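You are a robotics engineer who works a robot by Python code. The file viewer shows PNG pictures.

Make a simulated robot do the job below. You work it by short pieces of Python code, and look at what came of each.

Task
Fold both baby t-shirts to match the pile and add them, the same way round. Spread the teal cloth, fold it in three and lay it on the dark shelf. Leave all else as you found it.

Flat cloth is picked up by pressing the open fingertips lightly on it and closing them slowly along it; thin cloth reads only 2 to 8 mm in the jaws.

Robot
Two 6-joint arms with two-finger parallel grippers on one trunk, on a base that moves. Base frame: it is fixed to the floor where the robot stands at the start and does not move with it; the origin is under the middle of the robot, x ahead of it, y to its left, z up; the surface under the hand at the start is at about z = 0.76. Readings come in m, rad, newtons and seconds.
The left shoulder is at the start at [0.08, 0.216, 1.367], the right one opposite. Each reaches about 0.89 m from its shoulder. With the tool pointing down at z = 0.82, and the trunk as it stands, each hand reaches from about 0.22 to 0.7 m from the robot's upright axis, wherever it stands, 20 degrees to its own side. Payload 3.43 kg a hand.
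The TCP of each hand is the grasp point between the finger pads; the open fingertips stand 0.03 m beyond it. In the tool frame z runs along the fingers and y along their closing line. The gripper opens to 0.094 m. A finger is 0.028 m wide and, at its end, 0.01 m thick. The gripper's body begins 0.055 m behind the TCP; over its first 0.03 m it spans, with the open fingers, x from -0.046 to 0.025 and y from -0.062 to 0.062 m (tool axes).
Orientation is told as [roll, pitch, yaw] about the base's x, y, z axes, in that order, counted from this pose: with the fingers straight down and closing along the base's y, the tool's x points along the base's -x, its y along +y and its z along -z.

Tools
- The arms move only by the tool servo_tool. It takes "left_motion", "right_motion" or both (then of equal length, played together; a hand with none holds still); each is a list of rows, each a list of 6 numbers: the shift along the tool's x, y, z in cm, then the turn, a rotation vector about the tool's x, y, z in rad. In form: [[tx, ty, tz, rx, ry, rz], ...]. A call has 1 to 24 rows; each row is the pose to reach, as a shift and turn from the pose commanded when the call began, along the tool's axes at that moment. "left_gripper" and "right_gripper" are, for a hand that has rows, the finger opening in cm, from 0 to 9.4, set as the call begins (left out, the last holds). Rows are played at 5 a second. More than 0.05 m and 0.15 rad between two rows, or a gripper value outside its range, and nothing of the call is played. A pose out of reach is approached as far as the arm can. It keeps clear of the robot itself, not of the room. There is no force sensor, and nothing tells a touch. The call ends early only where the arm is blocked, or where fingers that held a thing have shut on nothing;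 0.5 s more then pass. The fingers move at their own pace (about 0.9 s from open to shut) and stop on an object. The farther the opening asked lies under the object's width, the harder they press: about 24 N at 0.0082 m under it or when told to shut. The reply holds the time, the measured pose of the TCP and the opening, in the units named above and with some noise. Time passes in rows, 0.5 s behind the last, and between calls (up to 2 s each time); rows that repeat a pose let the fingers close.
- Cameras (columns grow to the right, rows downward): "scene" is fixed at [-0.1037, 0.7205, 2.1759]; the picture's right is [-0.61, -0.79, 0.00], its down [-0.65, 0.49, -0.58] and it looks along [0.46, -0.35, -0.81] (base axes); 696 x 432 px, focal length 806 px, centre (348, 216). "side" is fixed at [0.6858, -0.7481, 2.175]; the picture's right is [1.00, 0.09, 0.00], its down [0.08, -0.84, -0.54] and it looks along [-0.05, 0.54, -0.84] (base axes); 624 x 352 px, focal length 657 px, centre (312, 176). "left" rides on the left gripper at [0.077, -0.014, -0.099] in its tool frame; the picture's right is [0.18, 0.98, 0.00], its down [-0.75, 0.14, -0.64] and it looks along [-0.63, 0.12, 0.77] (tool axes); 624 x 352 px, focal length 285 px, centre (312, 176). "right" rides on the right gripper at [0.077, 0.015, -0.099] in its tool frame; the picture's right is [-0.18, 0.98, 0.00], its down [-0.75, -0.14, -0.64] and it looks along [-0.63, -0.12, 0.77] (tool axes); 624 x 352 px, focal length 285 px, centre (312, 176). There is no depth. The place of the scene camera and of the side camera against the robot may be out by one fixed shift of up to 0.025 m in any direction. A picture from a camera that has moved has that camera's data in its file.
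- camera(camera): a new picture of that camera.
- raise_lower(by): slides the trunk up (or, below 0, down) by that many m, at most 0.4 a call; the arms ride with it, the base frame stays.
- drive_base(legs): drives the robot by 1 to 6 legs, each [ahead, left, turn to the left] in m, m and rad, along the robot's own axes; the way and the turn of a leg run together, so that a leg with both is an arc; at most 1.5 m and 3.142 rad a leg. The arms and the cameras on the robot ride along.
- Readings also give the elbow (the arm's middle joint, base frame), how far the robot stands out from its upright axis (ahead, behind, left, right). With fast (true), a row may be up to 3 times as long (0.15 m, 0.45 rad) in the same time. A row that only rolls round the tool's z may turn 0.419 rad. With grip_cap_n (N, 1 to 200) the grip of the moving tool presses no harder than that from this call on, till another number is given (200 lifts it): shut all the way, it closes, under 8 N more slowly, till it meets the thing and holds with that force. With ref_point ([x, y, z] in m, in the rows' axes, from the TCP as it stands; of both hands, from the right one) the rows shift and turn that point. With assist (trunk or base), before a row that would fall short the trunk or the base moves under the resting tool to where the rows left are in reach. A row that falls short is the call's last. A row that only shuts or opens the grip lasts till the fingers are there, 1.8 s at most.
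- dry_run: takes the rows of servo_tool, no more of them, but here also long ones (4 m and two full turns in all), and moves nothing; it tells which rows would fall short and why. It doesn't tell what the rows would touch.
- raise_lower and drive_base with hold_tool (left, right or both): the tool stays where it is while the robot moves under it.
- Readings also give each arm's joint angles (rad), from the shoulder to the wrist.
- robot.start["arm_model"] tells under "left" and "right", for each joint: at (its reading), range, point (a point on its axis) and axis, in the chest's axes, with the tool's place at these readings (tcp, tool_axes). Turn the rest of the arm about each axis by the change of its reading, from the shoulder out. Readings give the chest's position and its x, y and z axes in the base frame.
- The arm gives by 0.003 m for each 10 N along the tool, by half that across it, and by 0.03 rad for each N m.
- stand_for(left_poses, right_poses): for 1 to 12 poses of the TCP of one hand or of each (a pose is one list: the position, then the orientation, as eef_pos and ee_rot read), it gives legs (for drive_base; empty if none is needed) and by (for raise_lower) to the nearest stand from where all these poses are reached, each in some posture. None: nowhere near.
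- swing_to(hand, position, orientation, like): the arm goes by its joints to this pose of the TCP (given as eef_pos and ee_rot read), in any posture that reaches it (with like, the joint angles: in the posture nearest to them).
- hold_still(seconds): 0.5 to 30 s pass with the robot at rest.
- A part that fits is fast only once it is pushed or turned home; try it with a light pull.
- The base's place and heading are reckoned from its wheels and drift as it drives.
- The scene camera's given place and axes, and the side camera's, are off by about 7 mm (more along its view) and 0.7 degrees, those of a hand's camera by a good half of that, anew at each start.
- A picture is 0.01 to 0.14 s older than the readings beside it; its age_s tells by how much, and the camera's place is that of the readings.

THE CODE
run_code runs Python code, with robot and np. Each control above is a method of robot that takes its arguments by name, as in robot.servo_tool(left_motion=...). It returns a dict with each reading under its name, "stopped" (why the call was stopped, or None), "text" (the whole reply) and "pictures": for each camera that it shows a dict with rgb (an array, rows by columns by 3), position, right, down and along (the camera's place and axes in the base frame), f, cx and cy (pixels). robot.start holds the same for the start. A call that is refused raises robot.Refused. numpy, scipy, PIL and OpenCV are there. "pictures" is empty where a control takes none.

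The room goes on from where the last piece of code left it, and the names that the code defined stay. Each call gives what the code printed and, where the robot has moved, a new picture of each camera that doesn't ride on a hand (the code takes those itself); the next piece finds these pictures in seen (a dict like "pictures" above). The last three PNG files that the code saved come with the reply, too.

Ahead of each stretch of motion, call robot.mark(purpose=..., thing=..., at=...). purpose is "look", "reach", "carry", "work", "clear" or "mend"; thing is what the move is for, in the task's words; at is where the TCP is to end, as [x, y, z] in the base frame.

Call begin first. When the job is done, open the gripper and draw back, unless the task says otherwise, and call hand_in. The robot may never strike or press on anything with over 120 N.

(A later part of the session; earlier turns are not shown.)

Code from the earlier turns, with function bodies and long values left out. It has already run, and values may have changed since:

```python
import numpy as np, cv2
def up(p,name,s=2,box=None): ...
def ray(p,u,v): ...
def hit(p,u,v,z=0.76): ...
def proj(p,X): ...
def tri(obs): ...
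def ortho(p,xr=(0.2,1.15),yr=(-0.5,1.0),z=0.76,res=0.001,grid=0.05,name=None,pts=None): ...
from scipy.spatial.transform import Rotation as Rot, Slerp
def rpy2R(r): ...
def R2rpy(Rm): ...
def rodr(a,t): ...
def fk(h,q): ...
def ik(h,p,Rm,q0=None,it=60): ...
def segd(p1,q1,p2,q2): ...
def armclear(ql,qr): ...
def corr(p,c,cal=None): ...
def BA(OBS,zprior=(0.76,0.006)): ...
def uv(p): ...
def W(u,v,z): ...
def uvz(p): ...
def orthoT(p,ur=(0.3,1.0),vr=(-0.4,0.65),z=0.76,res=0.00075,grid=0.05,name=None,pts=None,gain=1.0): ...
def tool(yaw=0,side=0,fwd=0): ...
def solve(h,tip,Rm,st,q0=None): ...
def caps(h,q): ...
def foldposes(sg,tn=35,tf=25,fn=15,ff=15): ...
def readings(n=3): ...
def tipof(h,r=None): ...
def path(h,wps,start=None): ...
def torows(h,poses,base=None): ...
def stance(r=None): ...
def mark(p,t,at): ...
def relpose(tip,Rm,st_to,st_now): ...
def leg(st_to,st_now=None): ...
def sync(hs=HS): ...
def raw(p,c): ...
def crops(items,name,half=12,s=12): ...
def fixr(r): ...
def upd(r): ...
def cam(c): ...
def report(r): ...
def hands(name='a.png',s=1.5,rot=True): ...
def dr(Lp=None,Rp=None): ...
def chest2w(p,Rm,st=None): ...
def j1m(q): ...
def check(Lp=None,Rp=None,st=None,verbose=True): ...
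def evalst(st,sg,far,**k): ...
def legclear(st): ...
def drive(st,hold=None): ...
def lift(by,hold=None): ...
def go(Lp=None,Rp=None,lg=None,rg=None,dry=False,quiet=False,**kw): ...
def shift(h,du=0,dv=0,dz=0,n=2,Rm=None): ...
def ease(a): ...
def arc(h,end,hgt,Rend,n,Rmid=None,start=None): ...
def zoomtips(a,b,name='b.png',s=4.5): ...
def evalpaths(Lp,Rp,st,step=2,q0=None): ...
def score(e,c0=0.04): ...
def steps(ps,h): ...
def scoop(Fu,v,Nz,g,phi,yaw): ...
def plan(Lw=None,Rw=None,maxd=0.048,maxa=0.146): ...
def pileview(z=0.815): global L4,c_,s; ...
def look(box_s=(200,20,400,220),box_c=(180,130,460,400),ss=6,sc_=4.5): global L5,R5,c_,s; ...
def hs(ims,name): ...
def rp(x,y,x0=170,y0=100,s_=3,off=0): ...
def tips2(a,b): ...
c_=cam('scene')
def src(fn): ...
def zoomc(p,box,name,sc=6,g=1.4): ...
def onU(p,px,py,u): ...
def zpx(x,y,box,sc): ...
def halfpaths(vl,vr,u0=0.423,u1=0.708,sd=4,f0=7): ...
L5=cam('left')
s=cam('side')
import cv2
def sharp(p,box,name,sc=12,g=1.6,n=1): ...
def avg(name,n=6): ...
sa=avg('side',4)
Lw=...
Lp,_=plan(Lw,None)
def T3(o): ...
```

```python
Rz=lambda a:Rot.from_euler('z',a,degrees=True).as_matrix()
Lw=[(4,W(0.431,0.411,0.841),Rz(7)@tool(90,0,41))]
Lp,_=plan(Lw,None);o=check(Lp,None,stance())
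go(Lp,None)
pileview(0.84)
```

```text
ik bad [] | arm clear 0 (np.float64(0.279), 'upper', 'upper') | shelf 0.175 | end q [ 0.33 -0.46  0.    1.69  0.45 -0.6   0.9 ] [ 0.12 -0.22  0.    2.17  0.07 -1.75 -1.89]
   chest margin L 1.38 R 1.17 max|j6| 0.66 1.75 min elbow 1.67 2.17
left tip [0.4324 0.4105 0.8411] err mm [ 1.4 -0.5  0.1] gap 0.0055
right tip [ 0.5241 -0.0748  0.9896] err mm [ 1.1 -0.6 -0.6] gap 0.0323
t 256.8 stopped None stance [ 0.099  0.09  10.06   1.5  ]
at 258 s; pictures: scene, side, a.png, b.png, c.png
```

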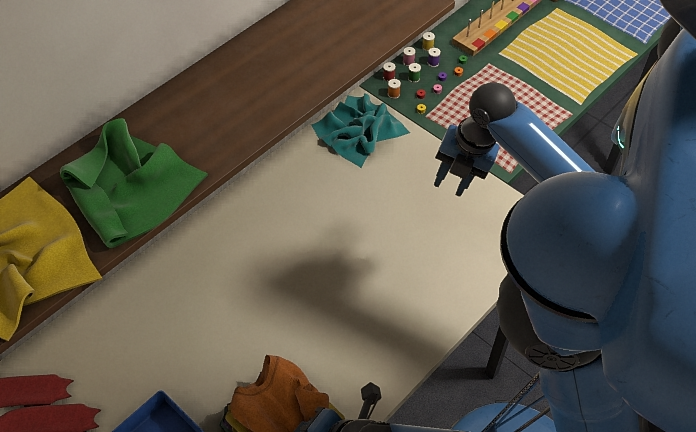

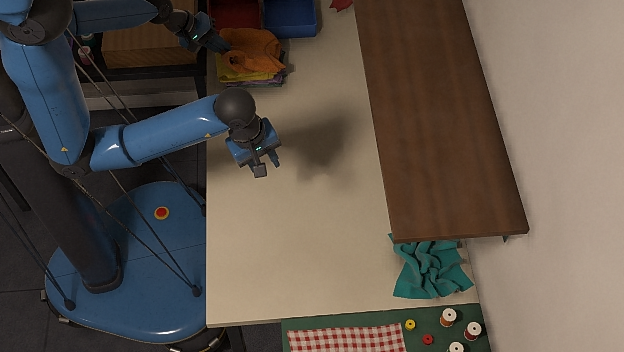

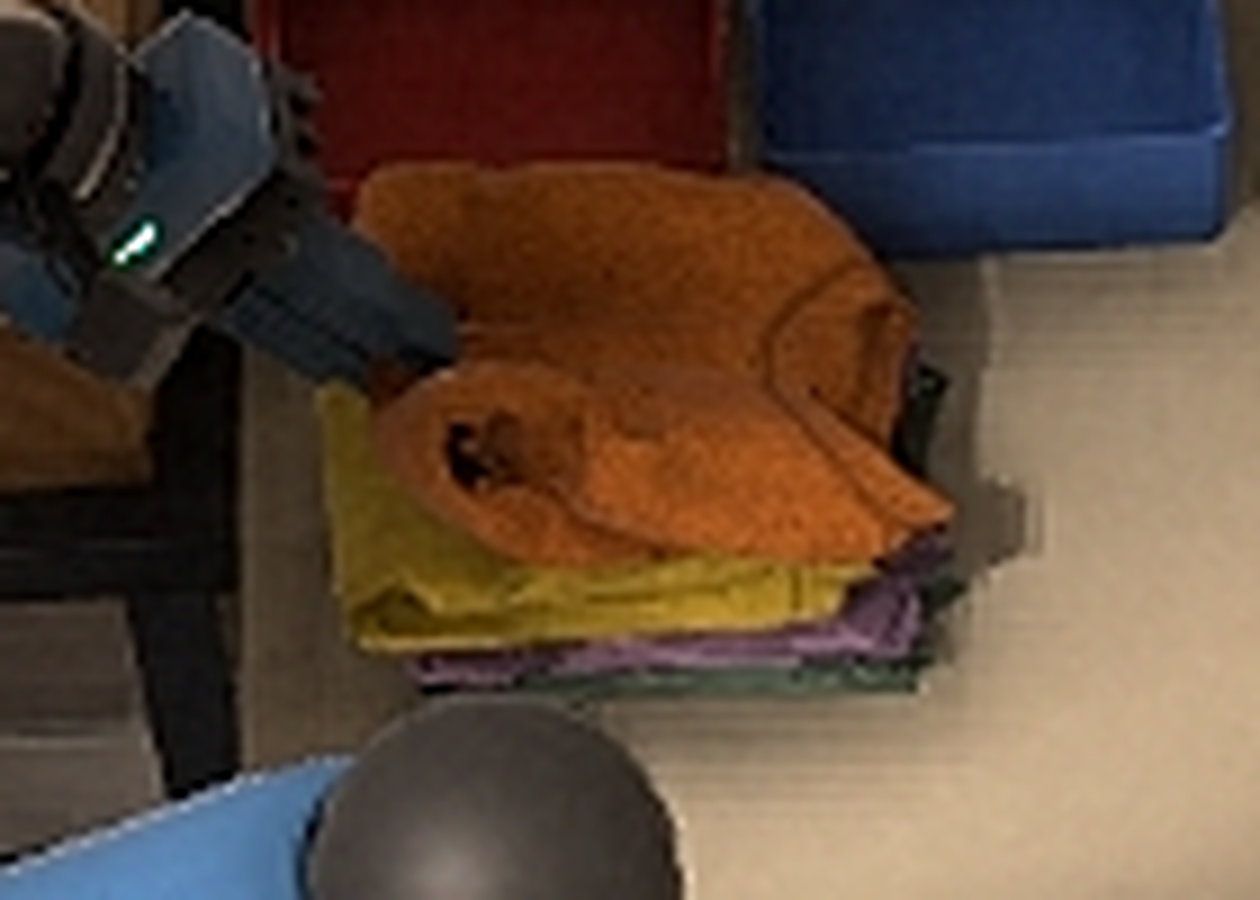

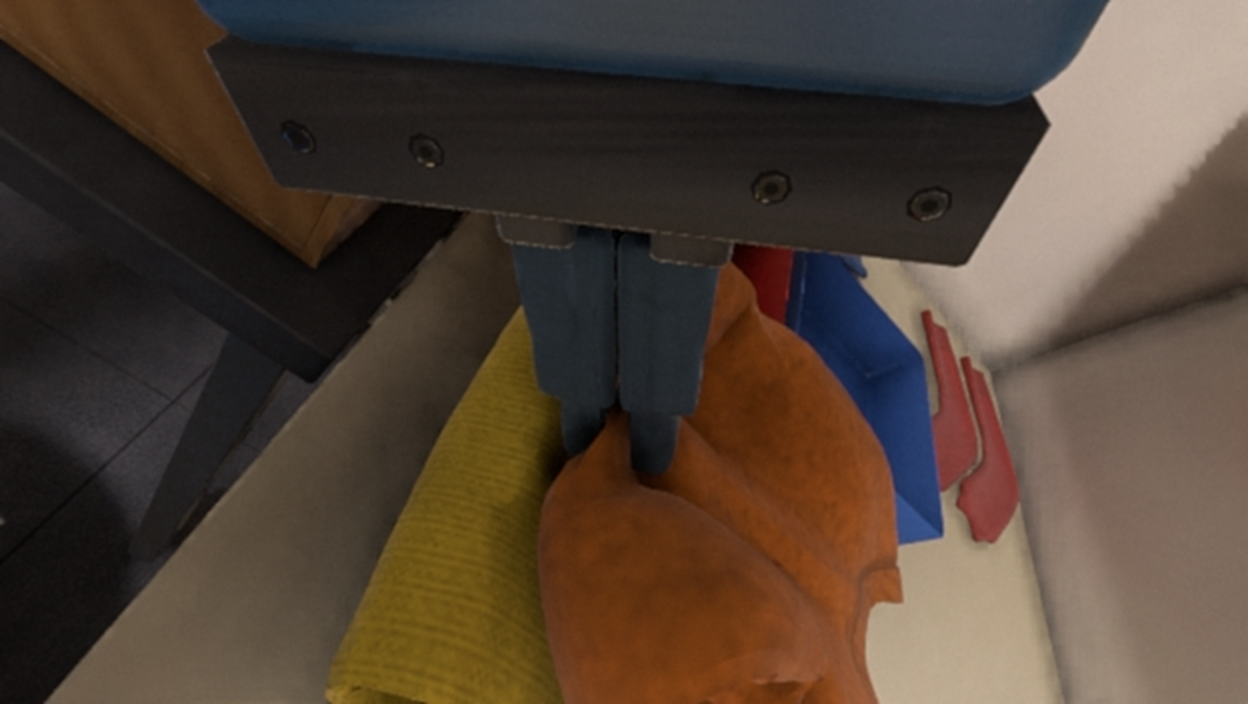

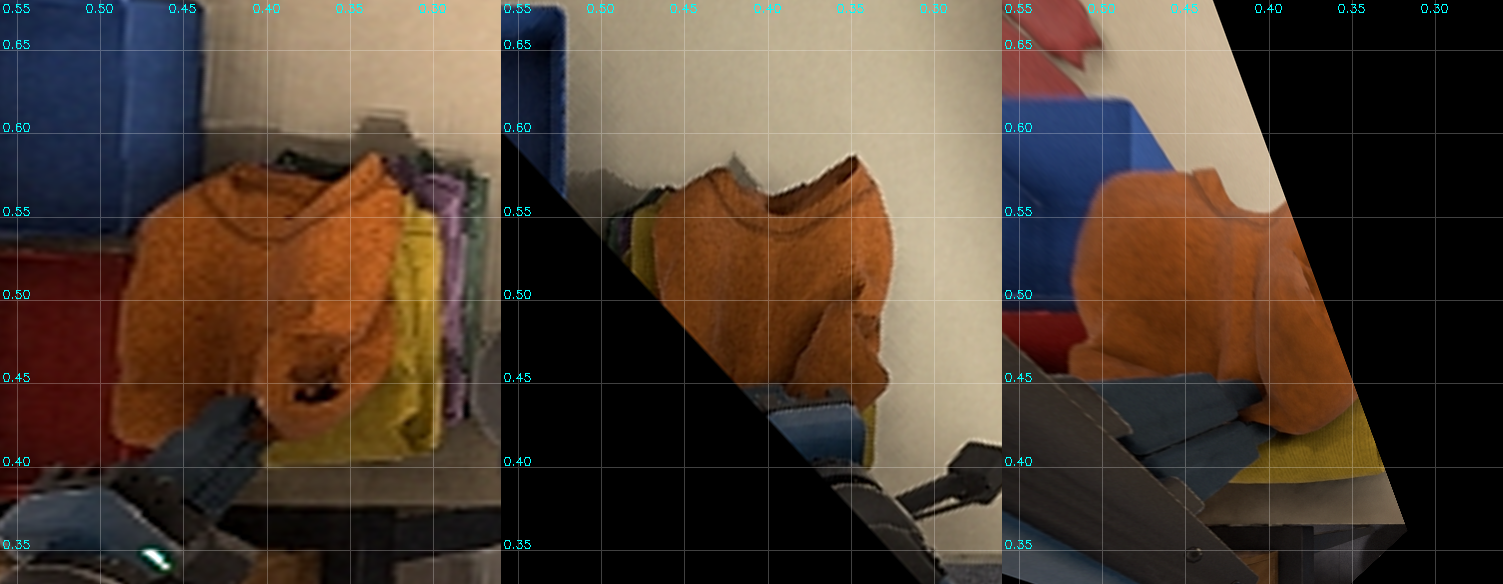

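```python
Lw=[(2,W(0.430,0.411,0.847),Rz(7)@tool(90,0,39)),(5,W(0.402,0.408,0.858),Rz(5)@tool(90,0,33)),(9,W(0.388,0.40,0.905),tool(90,0,24))]
Lp,_=plan(Lw,None);o=check(Lp,None,stance())
mark('clear','orange t-shirt on the pile',W(0.376,0.40,0.932))
go(Lp,None,lg=3.2)
pileview(0.84)
```

```text
ik bad [] | arm clear 4 (np.float64(0.276), 'upper', 'upper') | shelf 0.175 | end q [ 0.33 -0.5   0.    2.05  0.21 -1.18  1.02] [ 0.12 -0.22  0.    2.17  0.07 -1.75 -1.89]
   chest margin L 1.37 R 1.17 max|j6| 1.18 1.75 min elbow 1.71 2.17
Traceback (most recent call last):
  File "code125", line 4, in <module>
    go(Lp,None,lg=3.2)
    ~~^^^^^^^^^^^^^^^^
  File "code25", line 22, in go
    if 'every row' not in tx: raise RuntimeError(tx)
                              ^^^^^^^^^^^^^^^^^^^^^^
RuntimeError: left hand would fall short: row 4, 5, 6, 7, 8, 9 (row 4: the arm would meet the robot's body; short by 0.008 m and 0.017 rad; the last pose is in reach with the trunk moved by -0.1 m; with assist the robot looks for a place from which the rows are in reach)
at 259 s; pictures: scene, side
```

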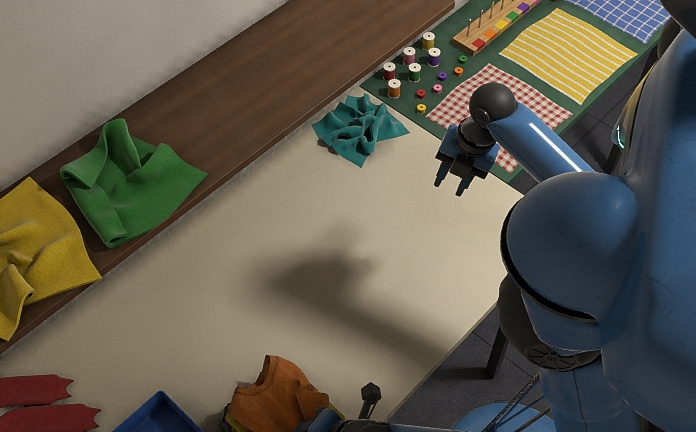

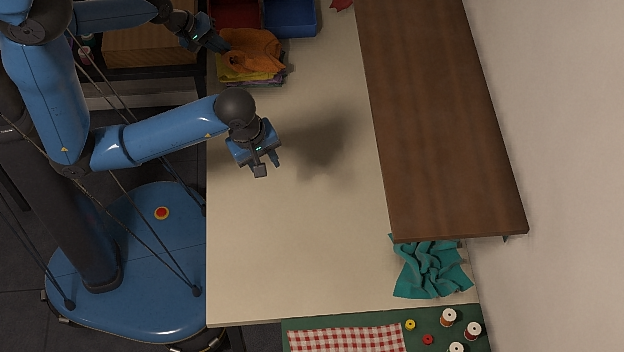

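```python
Lw=[(2,W(0.430,0.411,0.846),Rz(6)@tool(90,0,35)),(5,W(0.404,0.408,0.857),Rz(3)@tool(90,0,22)),(9,W(0.392,0.40,0.905),tool(90,0,11))]
Lp,_=plan(Lw,None);o=check(Lp,None,stance())
go(Lp,None,lg=3.2)
pileview(0.84)
```

```text
ik bad [] | arm clear 0 (np.float64(0.284), 'upper', 'upper') | shelf 0.175 | end q [ 0.21 -0.37  0.    2.01  0.07 -1.47  1.19] [ 0.12 -0.22  0.    2.17  0.07 -1.75 -1.89]
   chest margin L 1.26 R 1.17 max|j6| 1.47 1.75 min elbow 1.72 2.17
left tip [0.3926 0.3994 0.9051] err mm [ 0.6 -0.6  0.1] gap 0.0325
right tip [ 0.5243 -0.0747  0.9896] err mm [ 1.2 -0.5 -0.6] gap 0.0323
t 261.4 stopped None stance [ 0.099  0.09  10.066  1.5  ]
at 261 s; pictures: scene, side, a.png, b.png, c.png
```

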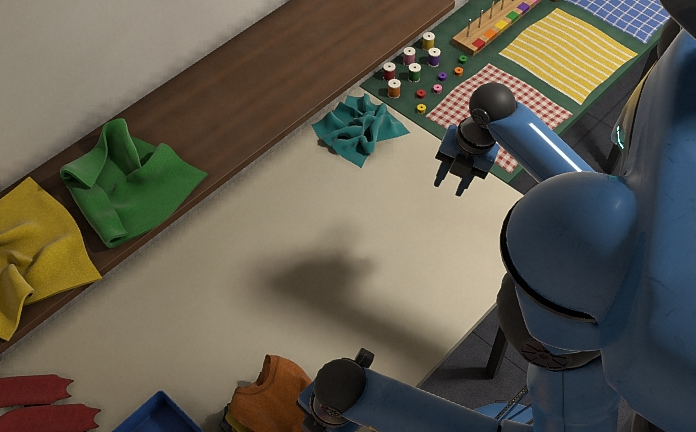

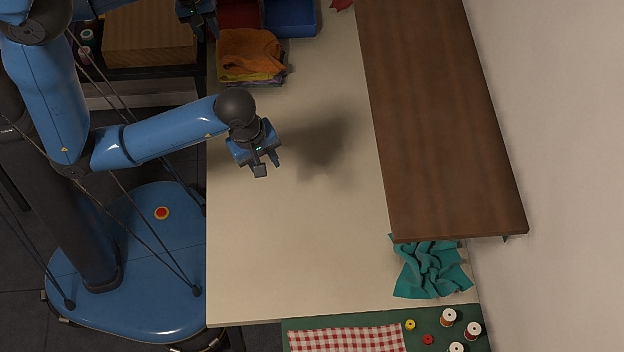

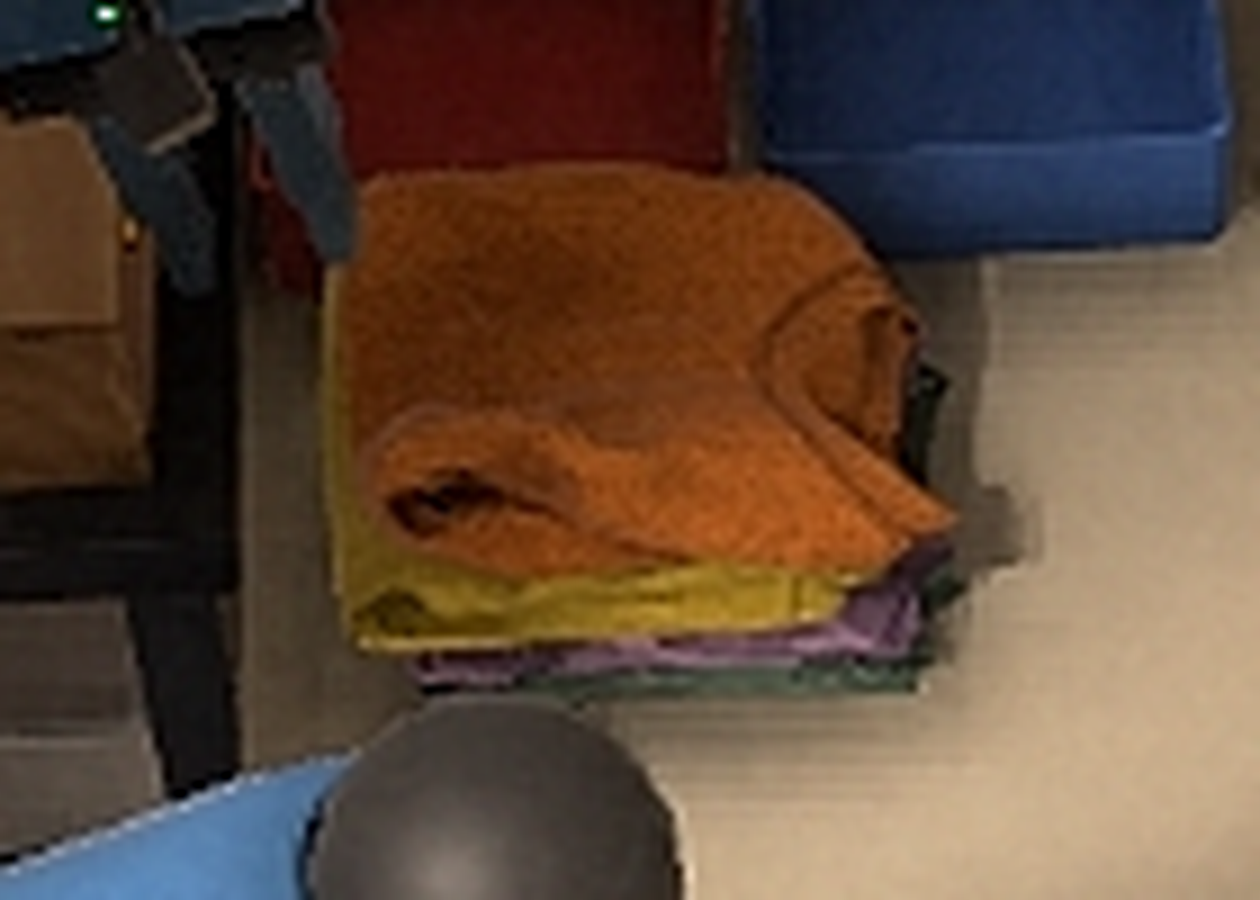

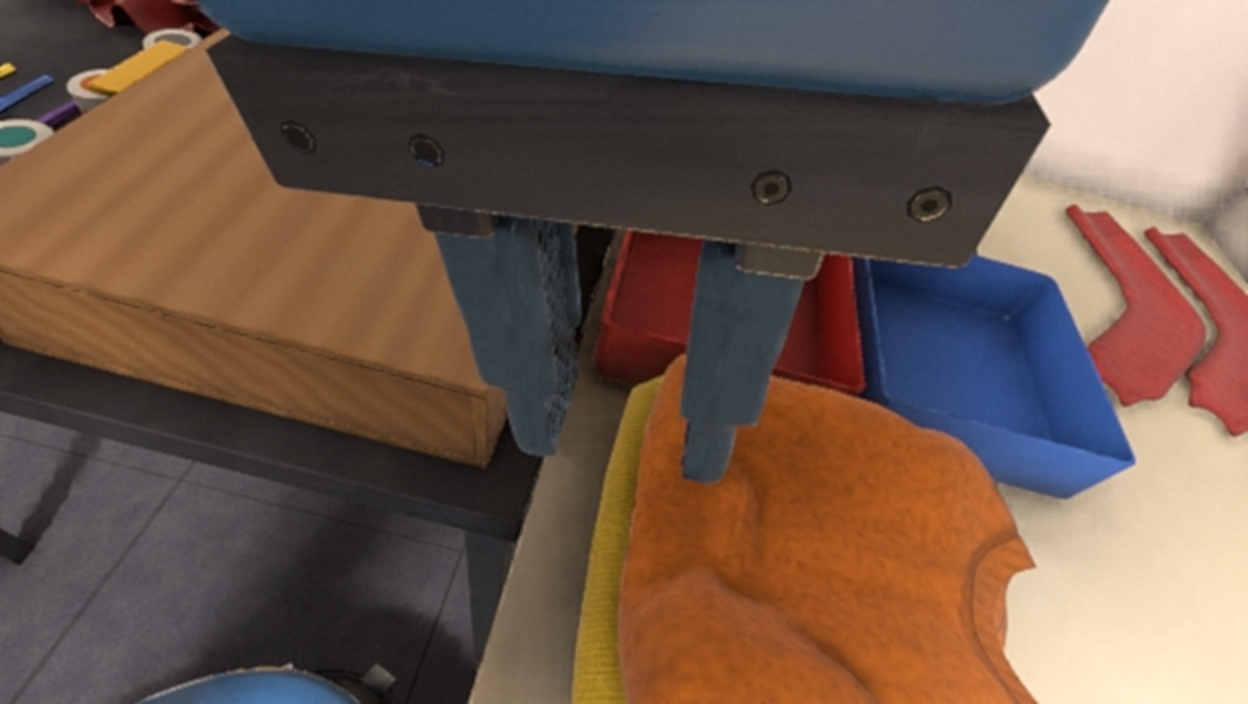

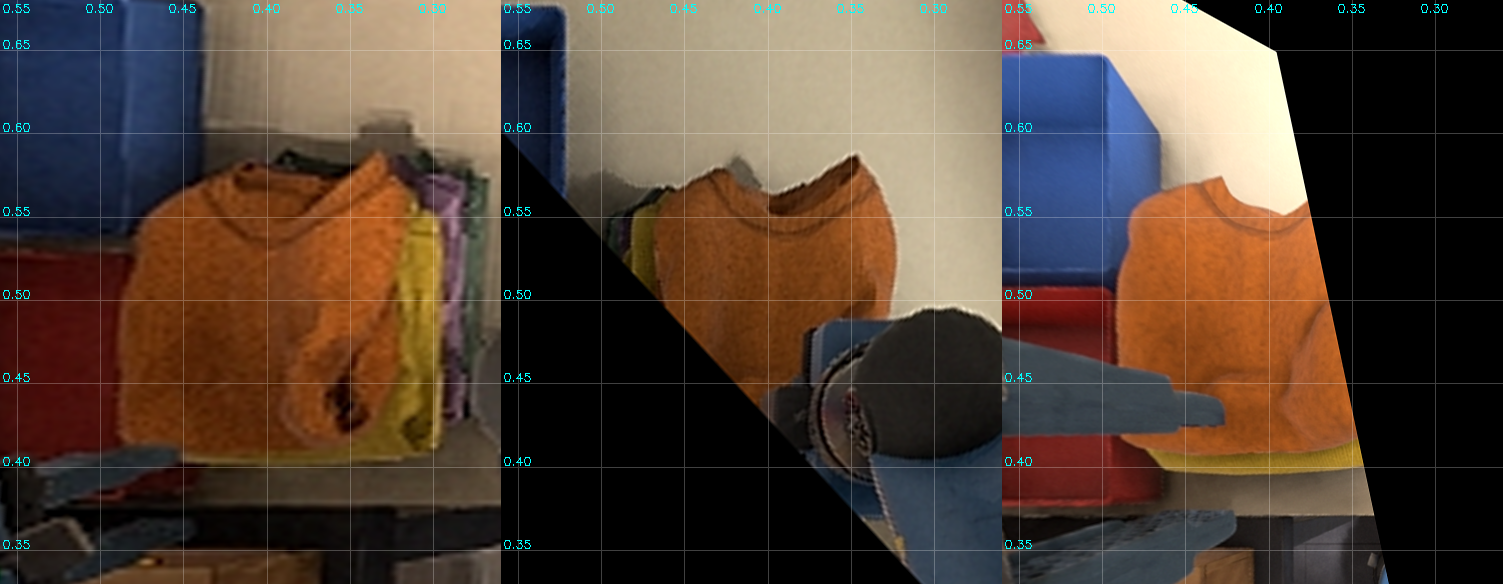

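```python
Lw=[(3,W(0.445,0.365,0.90),tool(90,0,4)),(6,W(0.446,0.354,0.86),tool(90,0,0)),(10,W(0.441,0.349,0.818),tool(90,0,0))]
Lp,_=plan(Lw,None);o=check(Lp,None,stance())
mark('work','orange t-shirt: pat the fold flat',W(0.441,0.349,0.848))
go(Lp,None)
pileview(0.84)
```

```text
ik bad [] | arm clear 3 (np.float64(0.3), 'cam', 'body') | shelf 0.174 | end q [-0.07 -0.12  0.    1.54  0.   -1.43  1.46] [ 0.12 -0.22  0.    2.17  0.07 -1.75 -1.89]
   chest margin L 0.98 R 1.17 max|j6| 1.62 1.75 min elbow 1.54 2.17
left tip [0.4432 0.3486 0.82  ] err mm [ 2.2 -0.4  2. ] gap 0.0315
right tip [ 0.5239 -0.075   0.9895] err mm [ 0.8 -0.7 -0.7] gap 0.0323
t 264.2 stopped None stance [ 0.098  0.089 10.066  1.5  ]
at 266 s; pictures: scene, side, a.png, b.png, c.png
```

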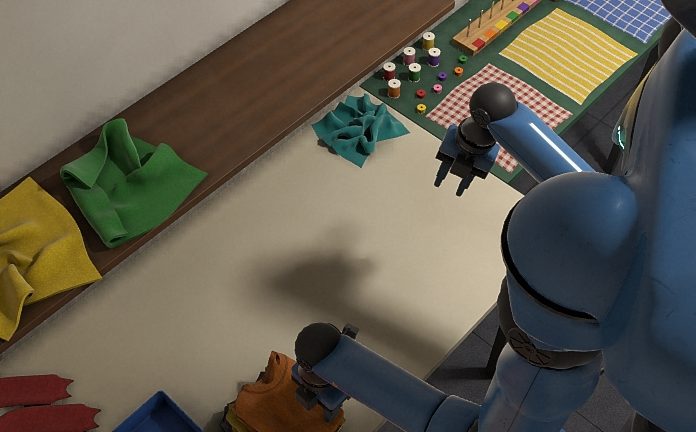

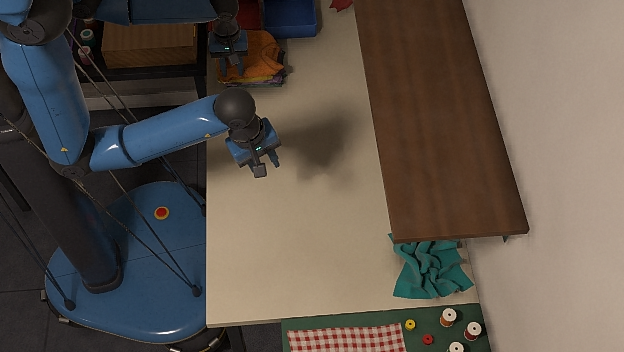

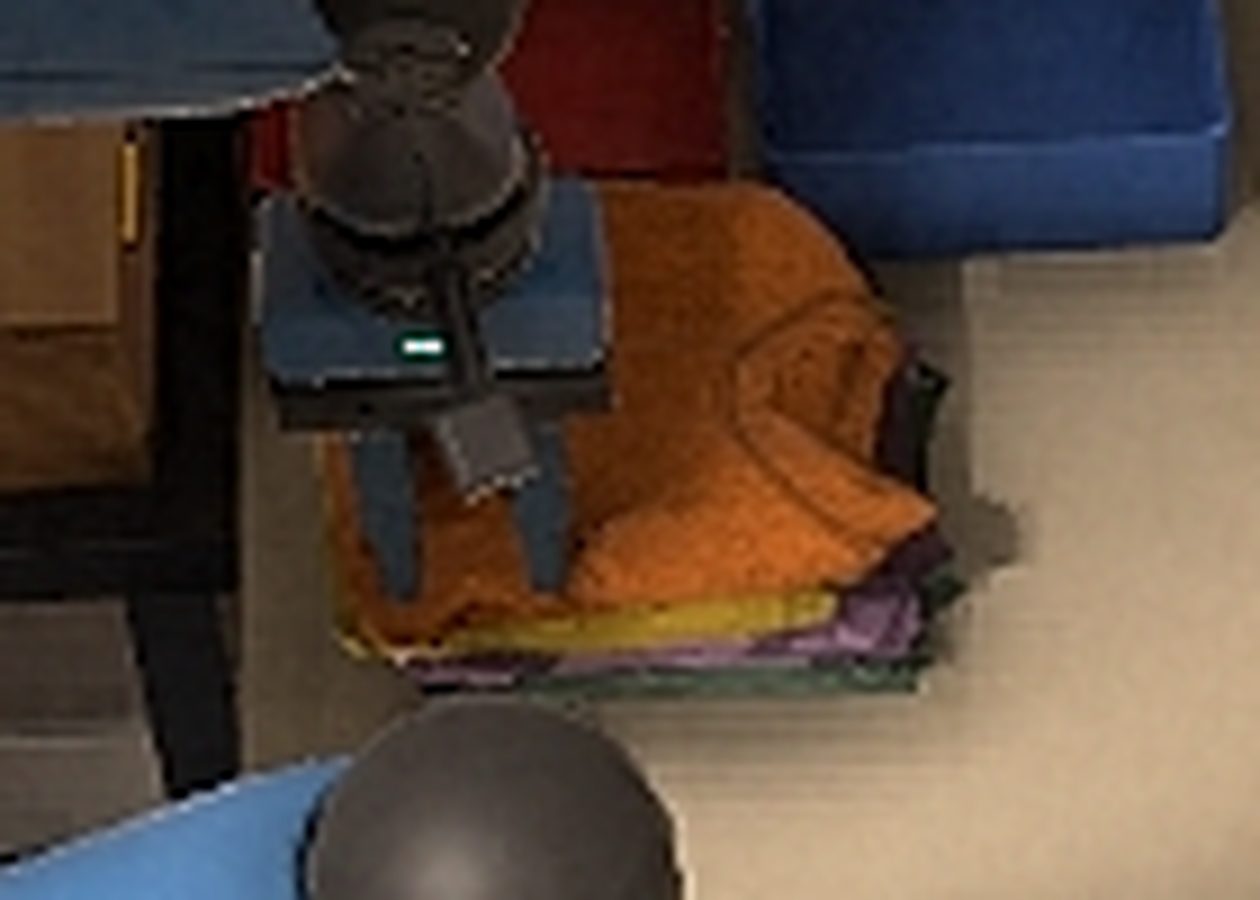

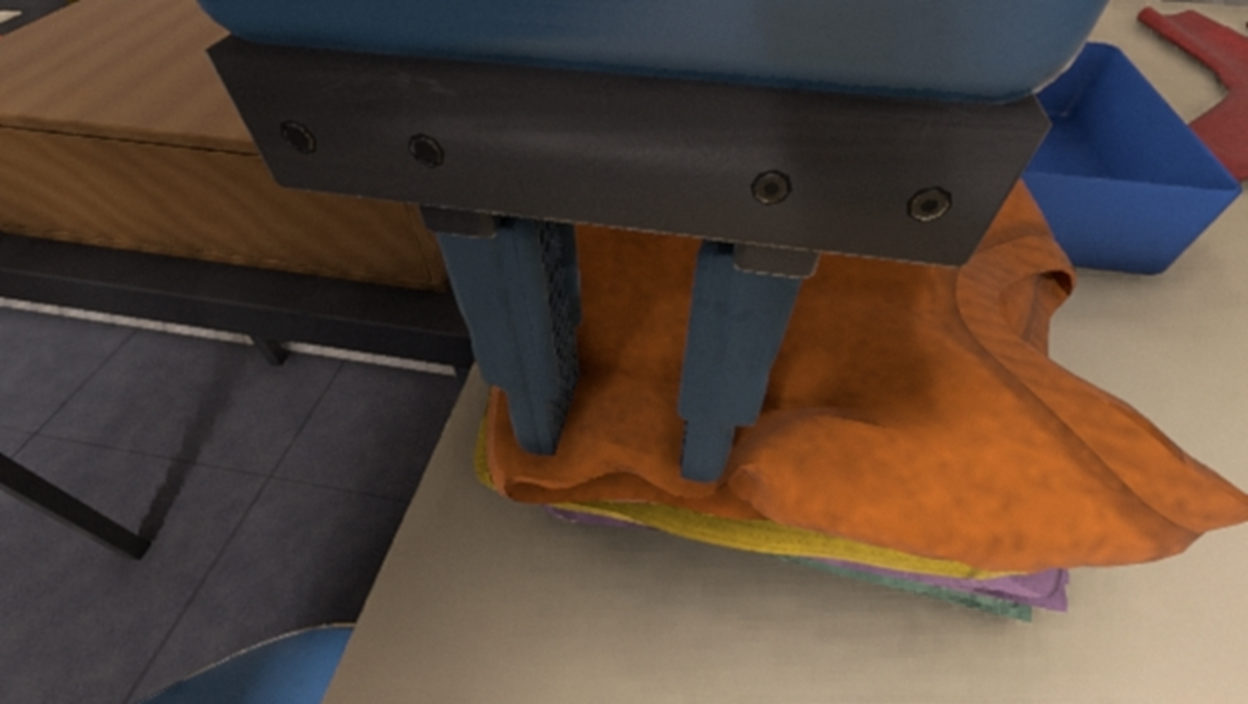

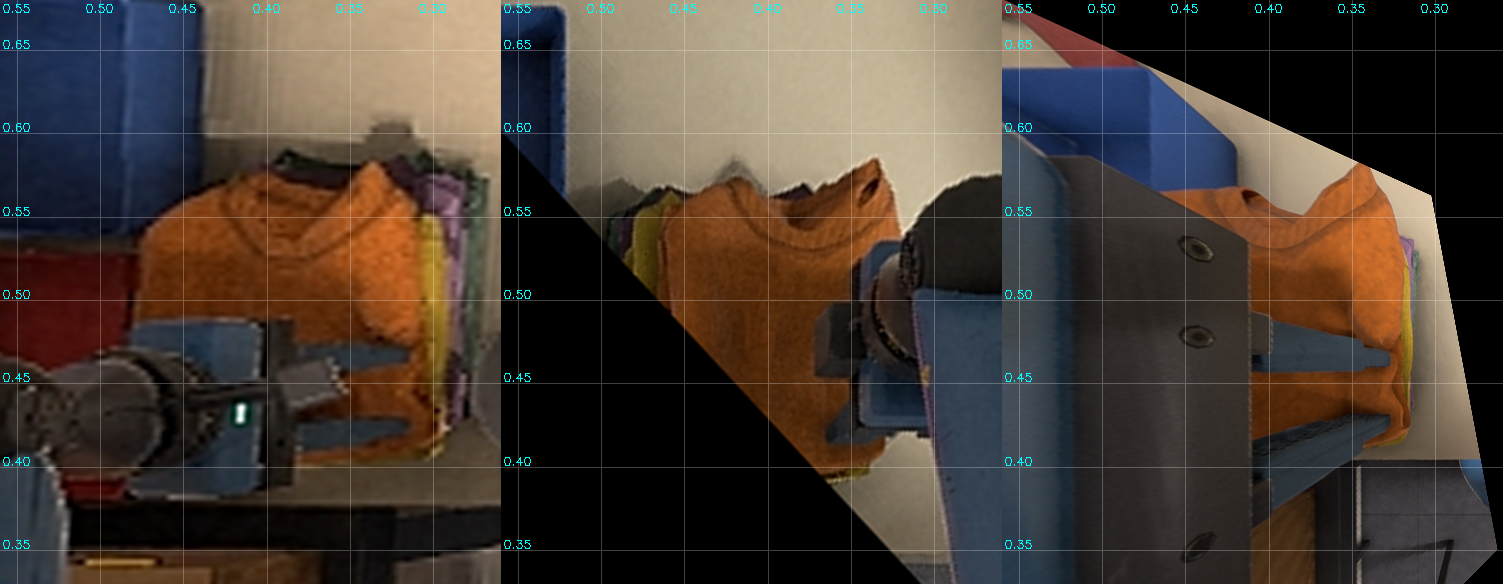

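```python
Lw=[(3,W(0.442,0.347,0.875),tool(90,0,0)),(7,W(0.47,0.27,0.93),tool(90,0,4))]
Lp,_=plan(Lw,None);o=check(Lp,None,stance())
mark('clear','orange t-shirt on the pile',W(0.468,0.27,0.96))
go(Lp,None)
pileview(0.84)
```

```text
ik bad [] | arm clear 6 (np.float64(0.202), 'cam', 'body') | shelf 0.175 | end q [-0.32 -0.1   0.    1.88 -0.01 -1.71  1.71] [ 0.12 -0.22  0.    2.17  0.07 -1.75 -1.89]
   chest margin L 0.72 R 1.17 max|j6| 1.71 1.75 min elbow 1.58 2.17
left tip [0.4713 0.2688 0.9302] err mm [ 1.3 -1.2  0.2] gap 0.0315
right tip [ 0.5242 -0.0747  0.9897] err mm [ 1.1 -0.5 -0.5] gap 0.0323
t 268.0 stopped None stance [ 0.099  0.09  10.066  1.5  ]
at 268 s; pictures: scene, side, a.png, b.png, c.png
```

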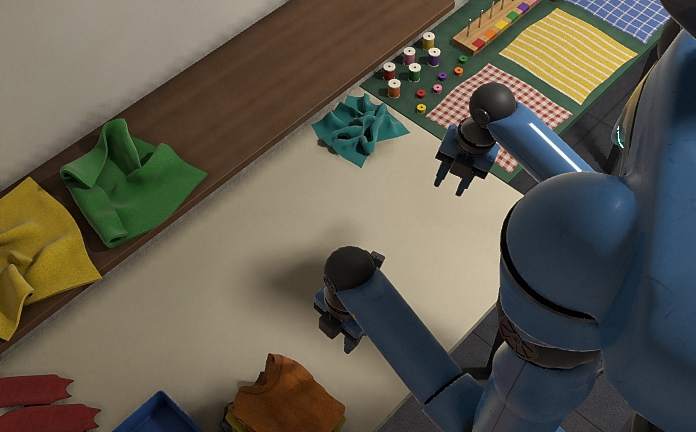

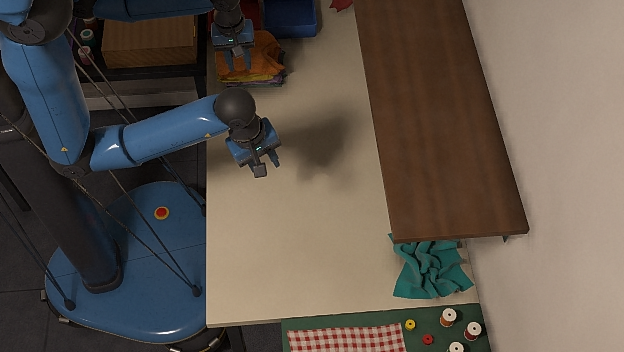

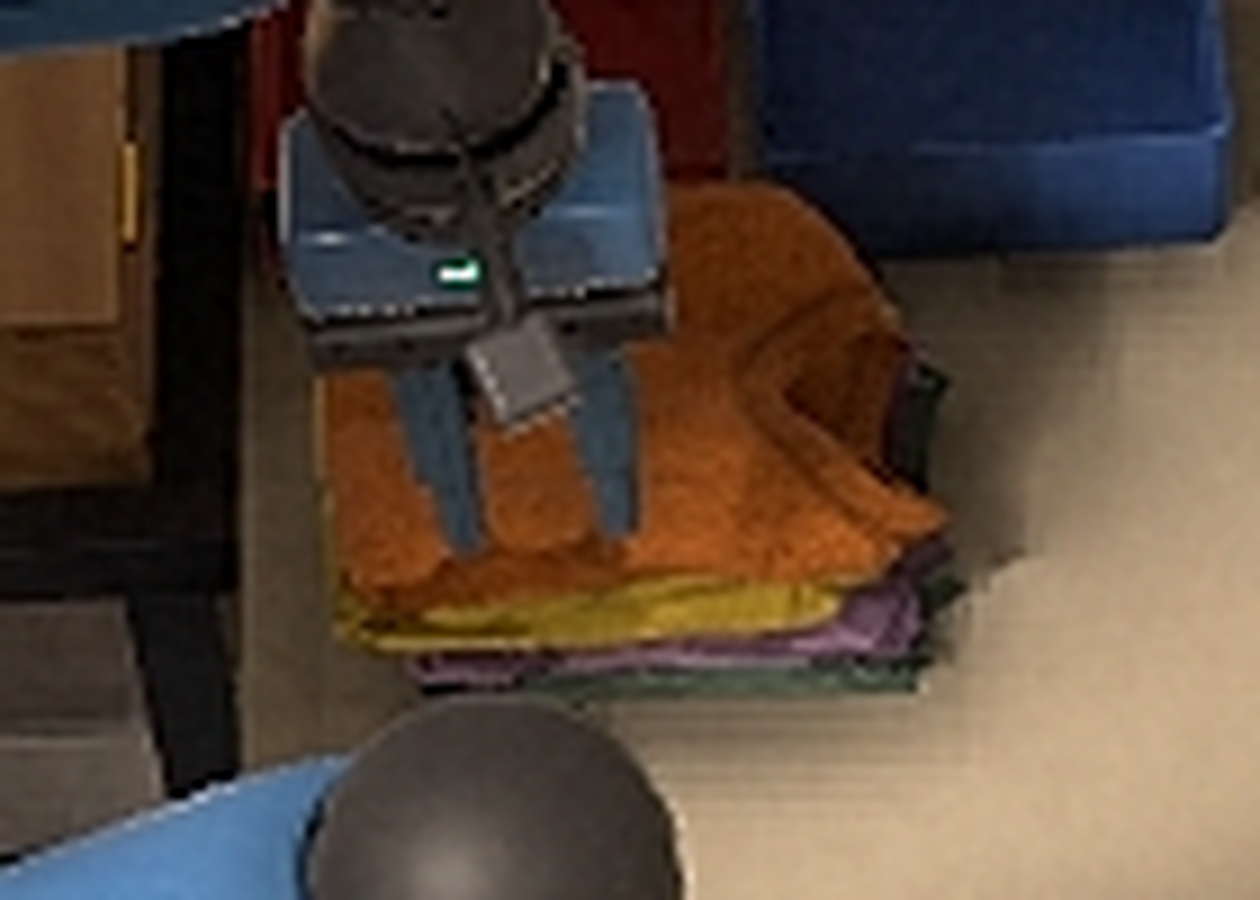

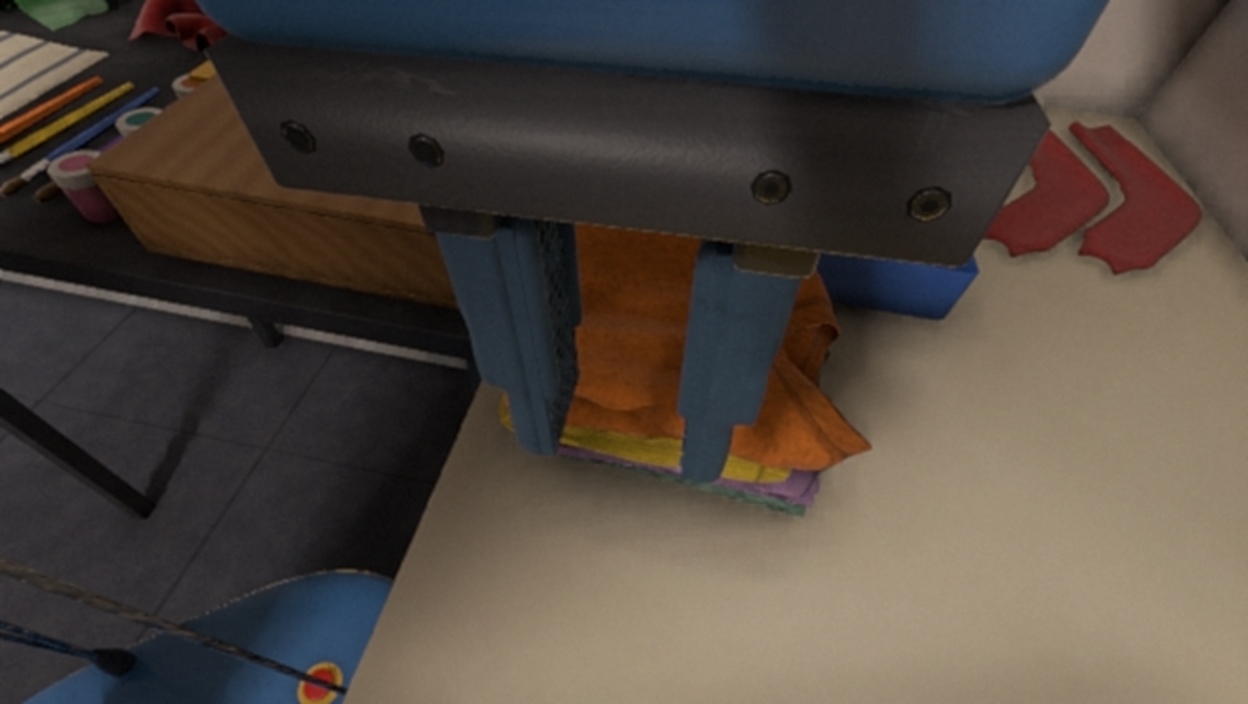

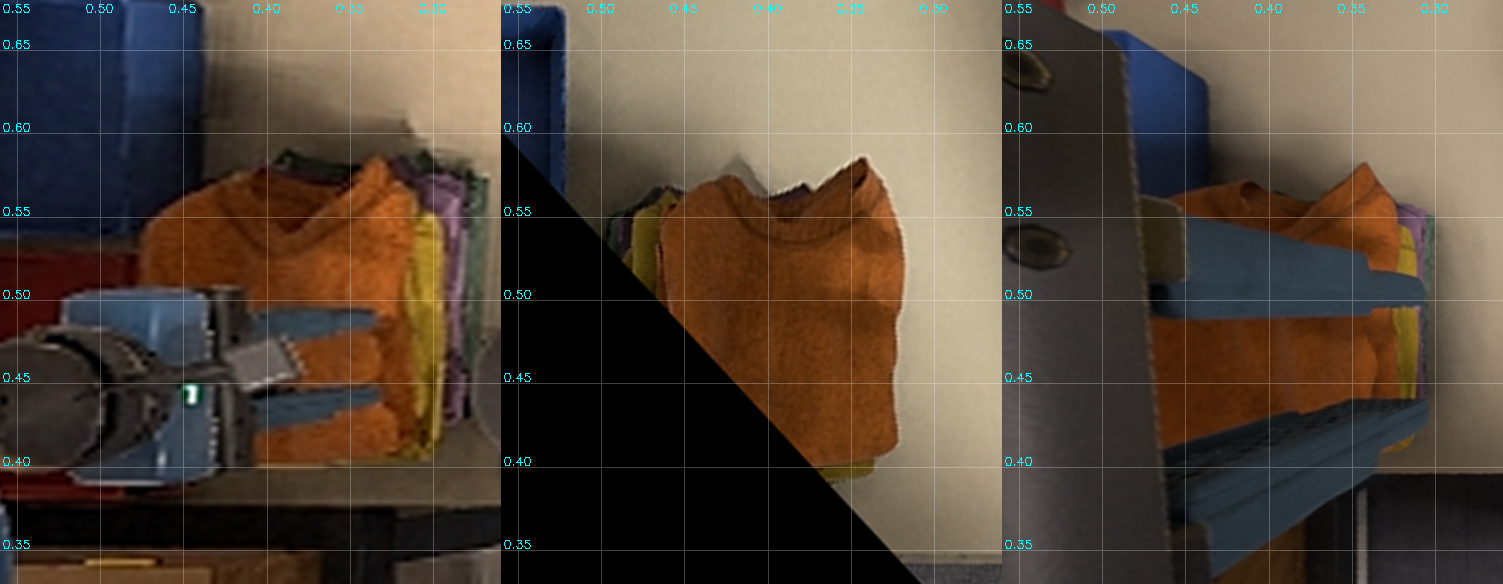

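```python
sa=avg('side',3);ca=avg('scene',3)
sharp(ca,(300,80,425,180),'a.png',10,1.4)
sharp(sa,(375,225,490,315),'b.png',10,1.5)
kw=dict(ur=(0.74,1.0),vr=(-0.38,-0.08),z=0.765,res=0.0004,grid=0.02)
hs([orthoT(ca,gain=1.4,**kw),orthoT(sa,gain=1.5,**kw)],'c.png')
```

```text
at 268 s; pictures: a.png, b.png, c.png
```

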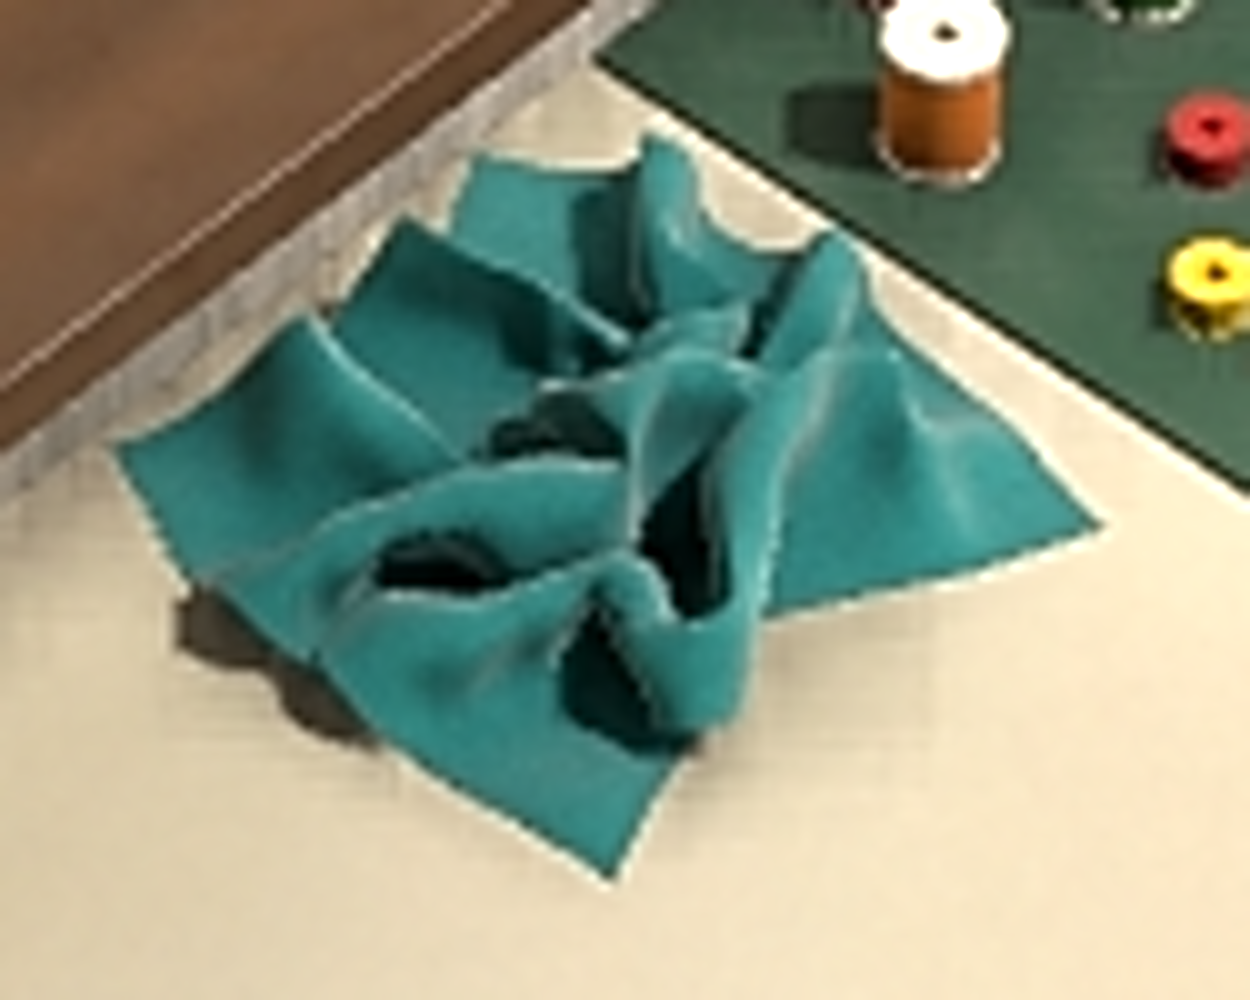

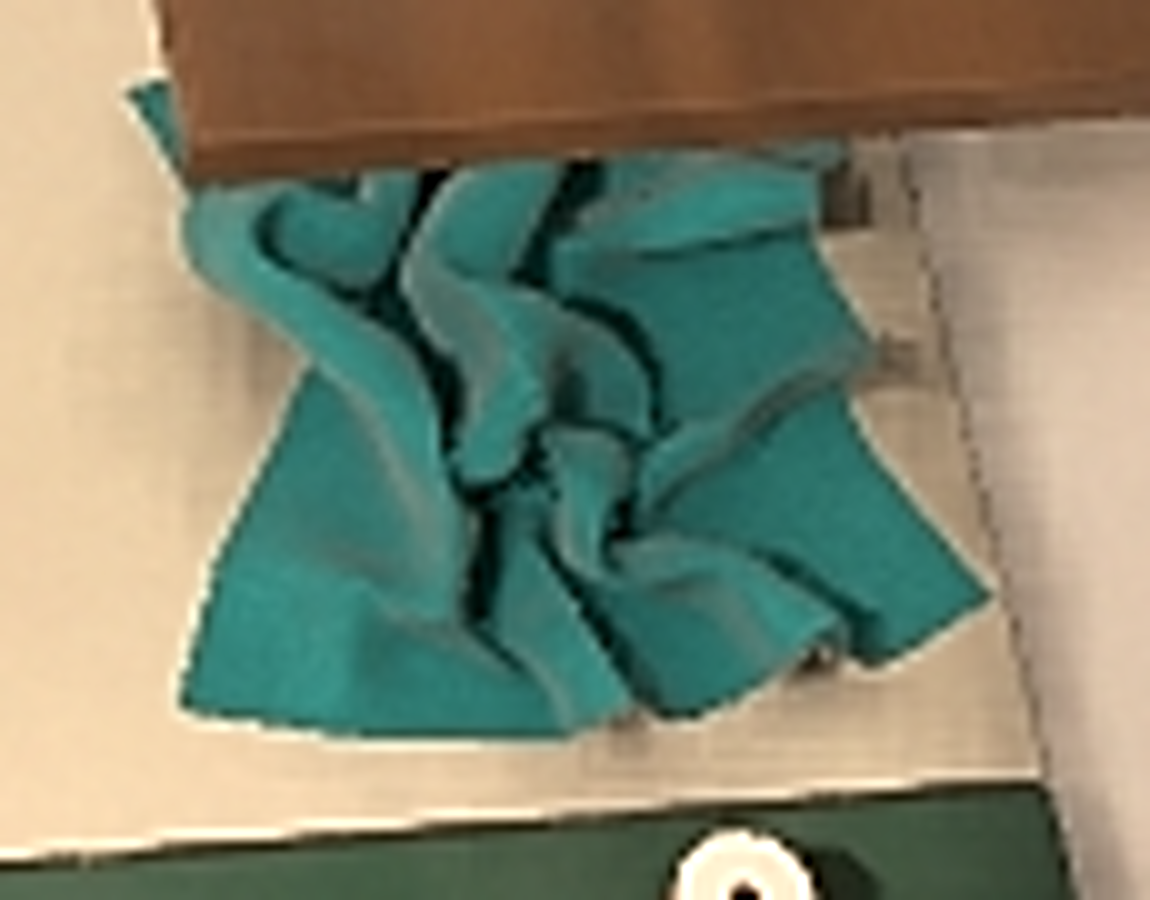

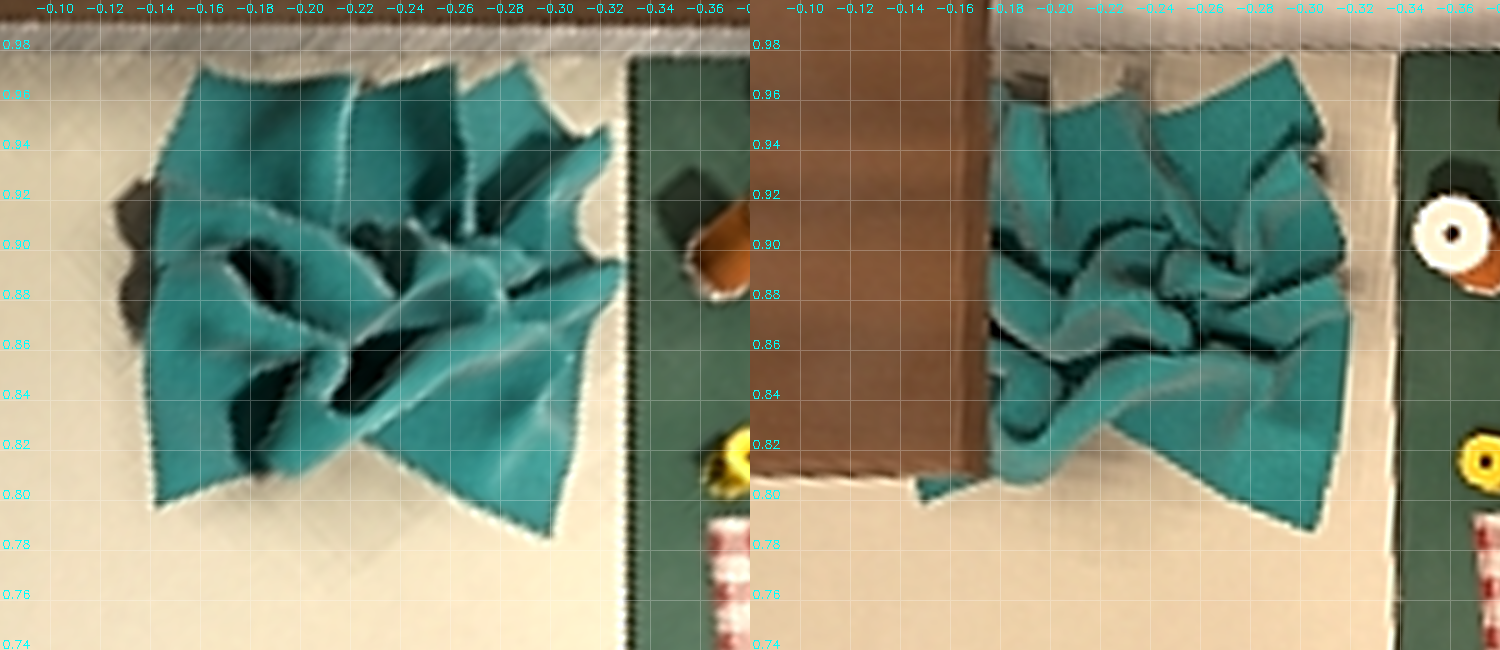

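```python
print('NL',T3([(ca,300+612/10-.5,80+882/10-.5),(sa,375+128/10-.5,225+92/10-.5)]),'NR',T3([(ca,300+1103/10-.5,80+523/10-.5),(sa,375+180/10-.5,225+708/10-.5)]),'FR',T3([(ca,300+477/10-.5,80+155/10-.5),(sa,375+993/10-.5,225+595/10-.5)]))
def tealpaths(vc=-0.08,w=0.11,ul=0.44):
    L=[(W(0.812,-0.152,0.76),tool(-75,0,10)),(W(0.78,-0.10,0.83),tool(-85,0,20)),(W(0.73,-0.03,0.93),tool(-90,0,33)),(W(0.69,vc+w,1.01),tool(-90,0,40)),(W(0.60,vc+w,0.97),tool(-90,0,36)),(W(0.51,vc+w,0.89),tool(-90,0,28)),(W(ul,vc+w,0.775),tool(-90,0,18)),(W(ul-0.045,vc+w,0.775),tool(-90,0,0))]
    R=[(W(0.806,-0.291,0.76),tool(68,0,10)),(W(0.78,-0.275,0.83),tool(82,0,20)),(W(0.73,-0.24,0.93),tool(90,0,33)),(W(0.69,vc-w,1.01),tool(90,0,40)),(W(0.60,vc-w,0.97),tool(90,0,36)),(W(0.51,vc-w,0.89),tool(90,0,28)),(W(ul,vc-w,0.775),tool(90,0,18)),(W(ul-0.045,vc-w,0.775),tool(90,0,0))]
    return L,R
res=[]
for vc in (-0.08,-0.12):
  Lt,Rt=tealpaths(vc)
  for u0 in (0.13,0.17):
    for v0 in (0.06,0.02,-0.02):
      for hd in (-12,-20,-28):
        for zc in (1.33,1.40):
            st_=(u0,v0,hd,zc)
            if legclear(st_)<0.03: continue
            e=evalpaths(Lt,Rt,st_,1);res.append((round(score(e,0.025),2),vc,st_,e,round(legclear(st_),3)))
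res.sort(key=lambda x:-x[0])
for r_ in res[:10]:print(r_)
```

```text
NL [ 0.7998 -0.1449  0.7612] NR [ 0.7877 -0.3029  0.7631] FR [ 0.9784 -0.2914  0.762 ]
(-0.23, -0.12, (0.17, -0.02, -20, 1.33), (0.022, 0.115, 0.218, 1.854, 0.038), np.float64(0.038))
(-9, -0.08, (0.13, 0.06, -12, 1.33), None, np.float64(0.096))
(-9, -0.08, (0.13, 0.06, -12, 1.4), None, np.float64(0.096))
(-9, -0.08, (0.13, 0.06, -20, 1.33), None, np.float64(0.112))
(-9, -0.08, (0.13, 0.06, -20, 1.4), None, np.float64(0.112))
(-9, -0.08, (0.13, 0.06, -28, 1.33), None, np.float64(0.133))
(-9, -0.08, (0.13, 0.06, -28, 1.4), None, np.float64(0.133))
(-9, -0.08, (0.13, 0.02, -12, 1.33), None, np.float64(0.072))
(-9, -0.08, (0.13, 0.02, -12, 1.4), None, np.float64(0.072))
(-9, -0.08, (0.13, 0.02, -20, 1.33), None, np.float64(0.091))
at 268 s; pictures: none, as the robot has not moved
```

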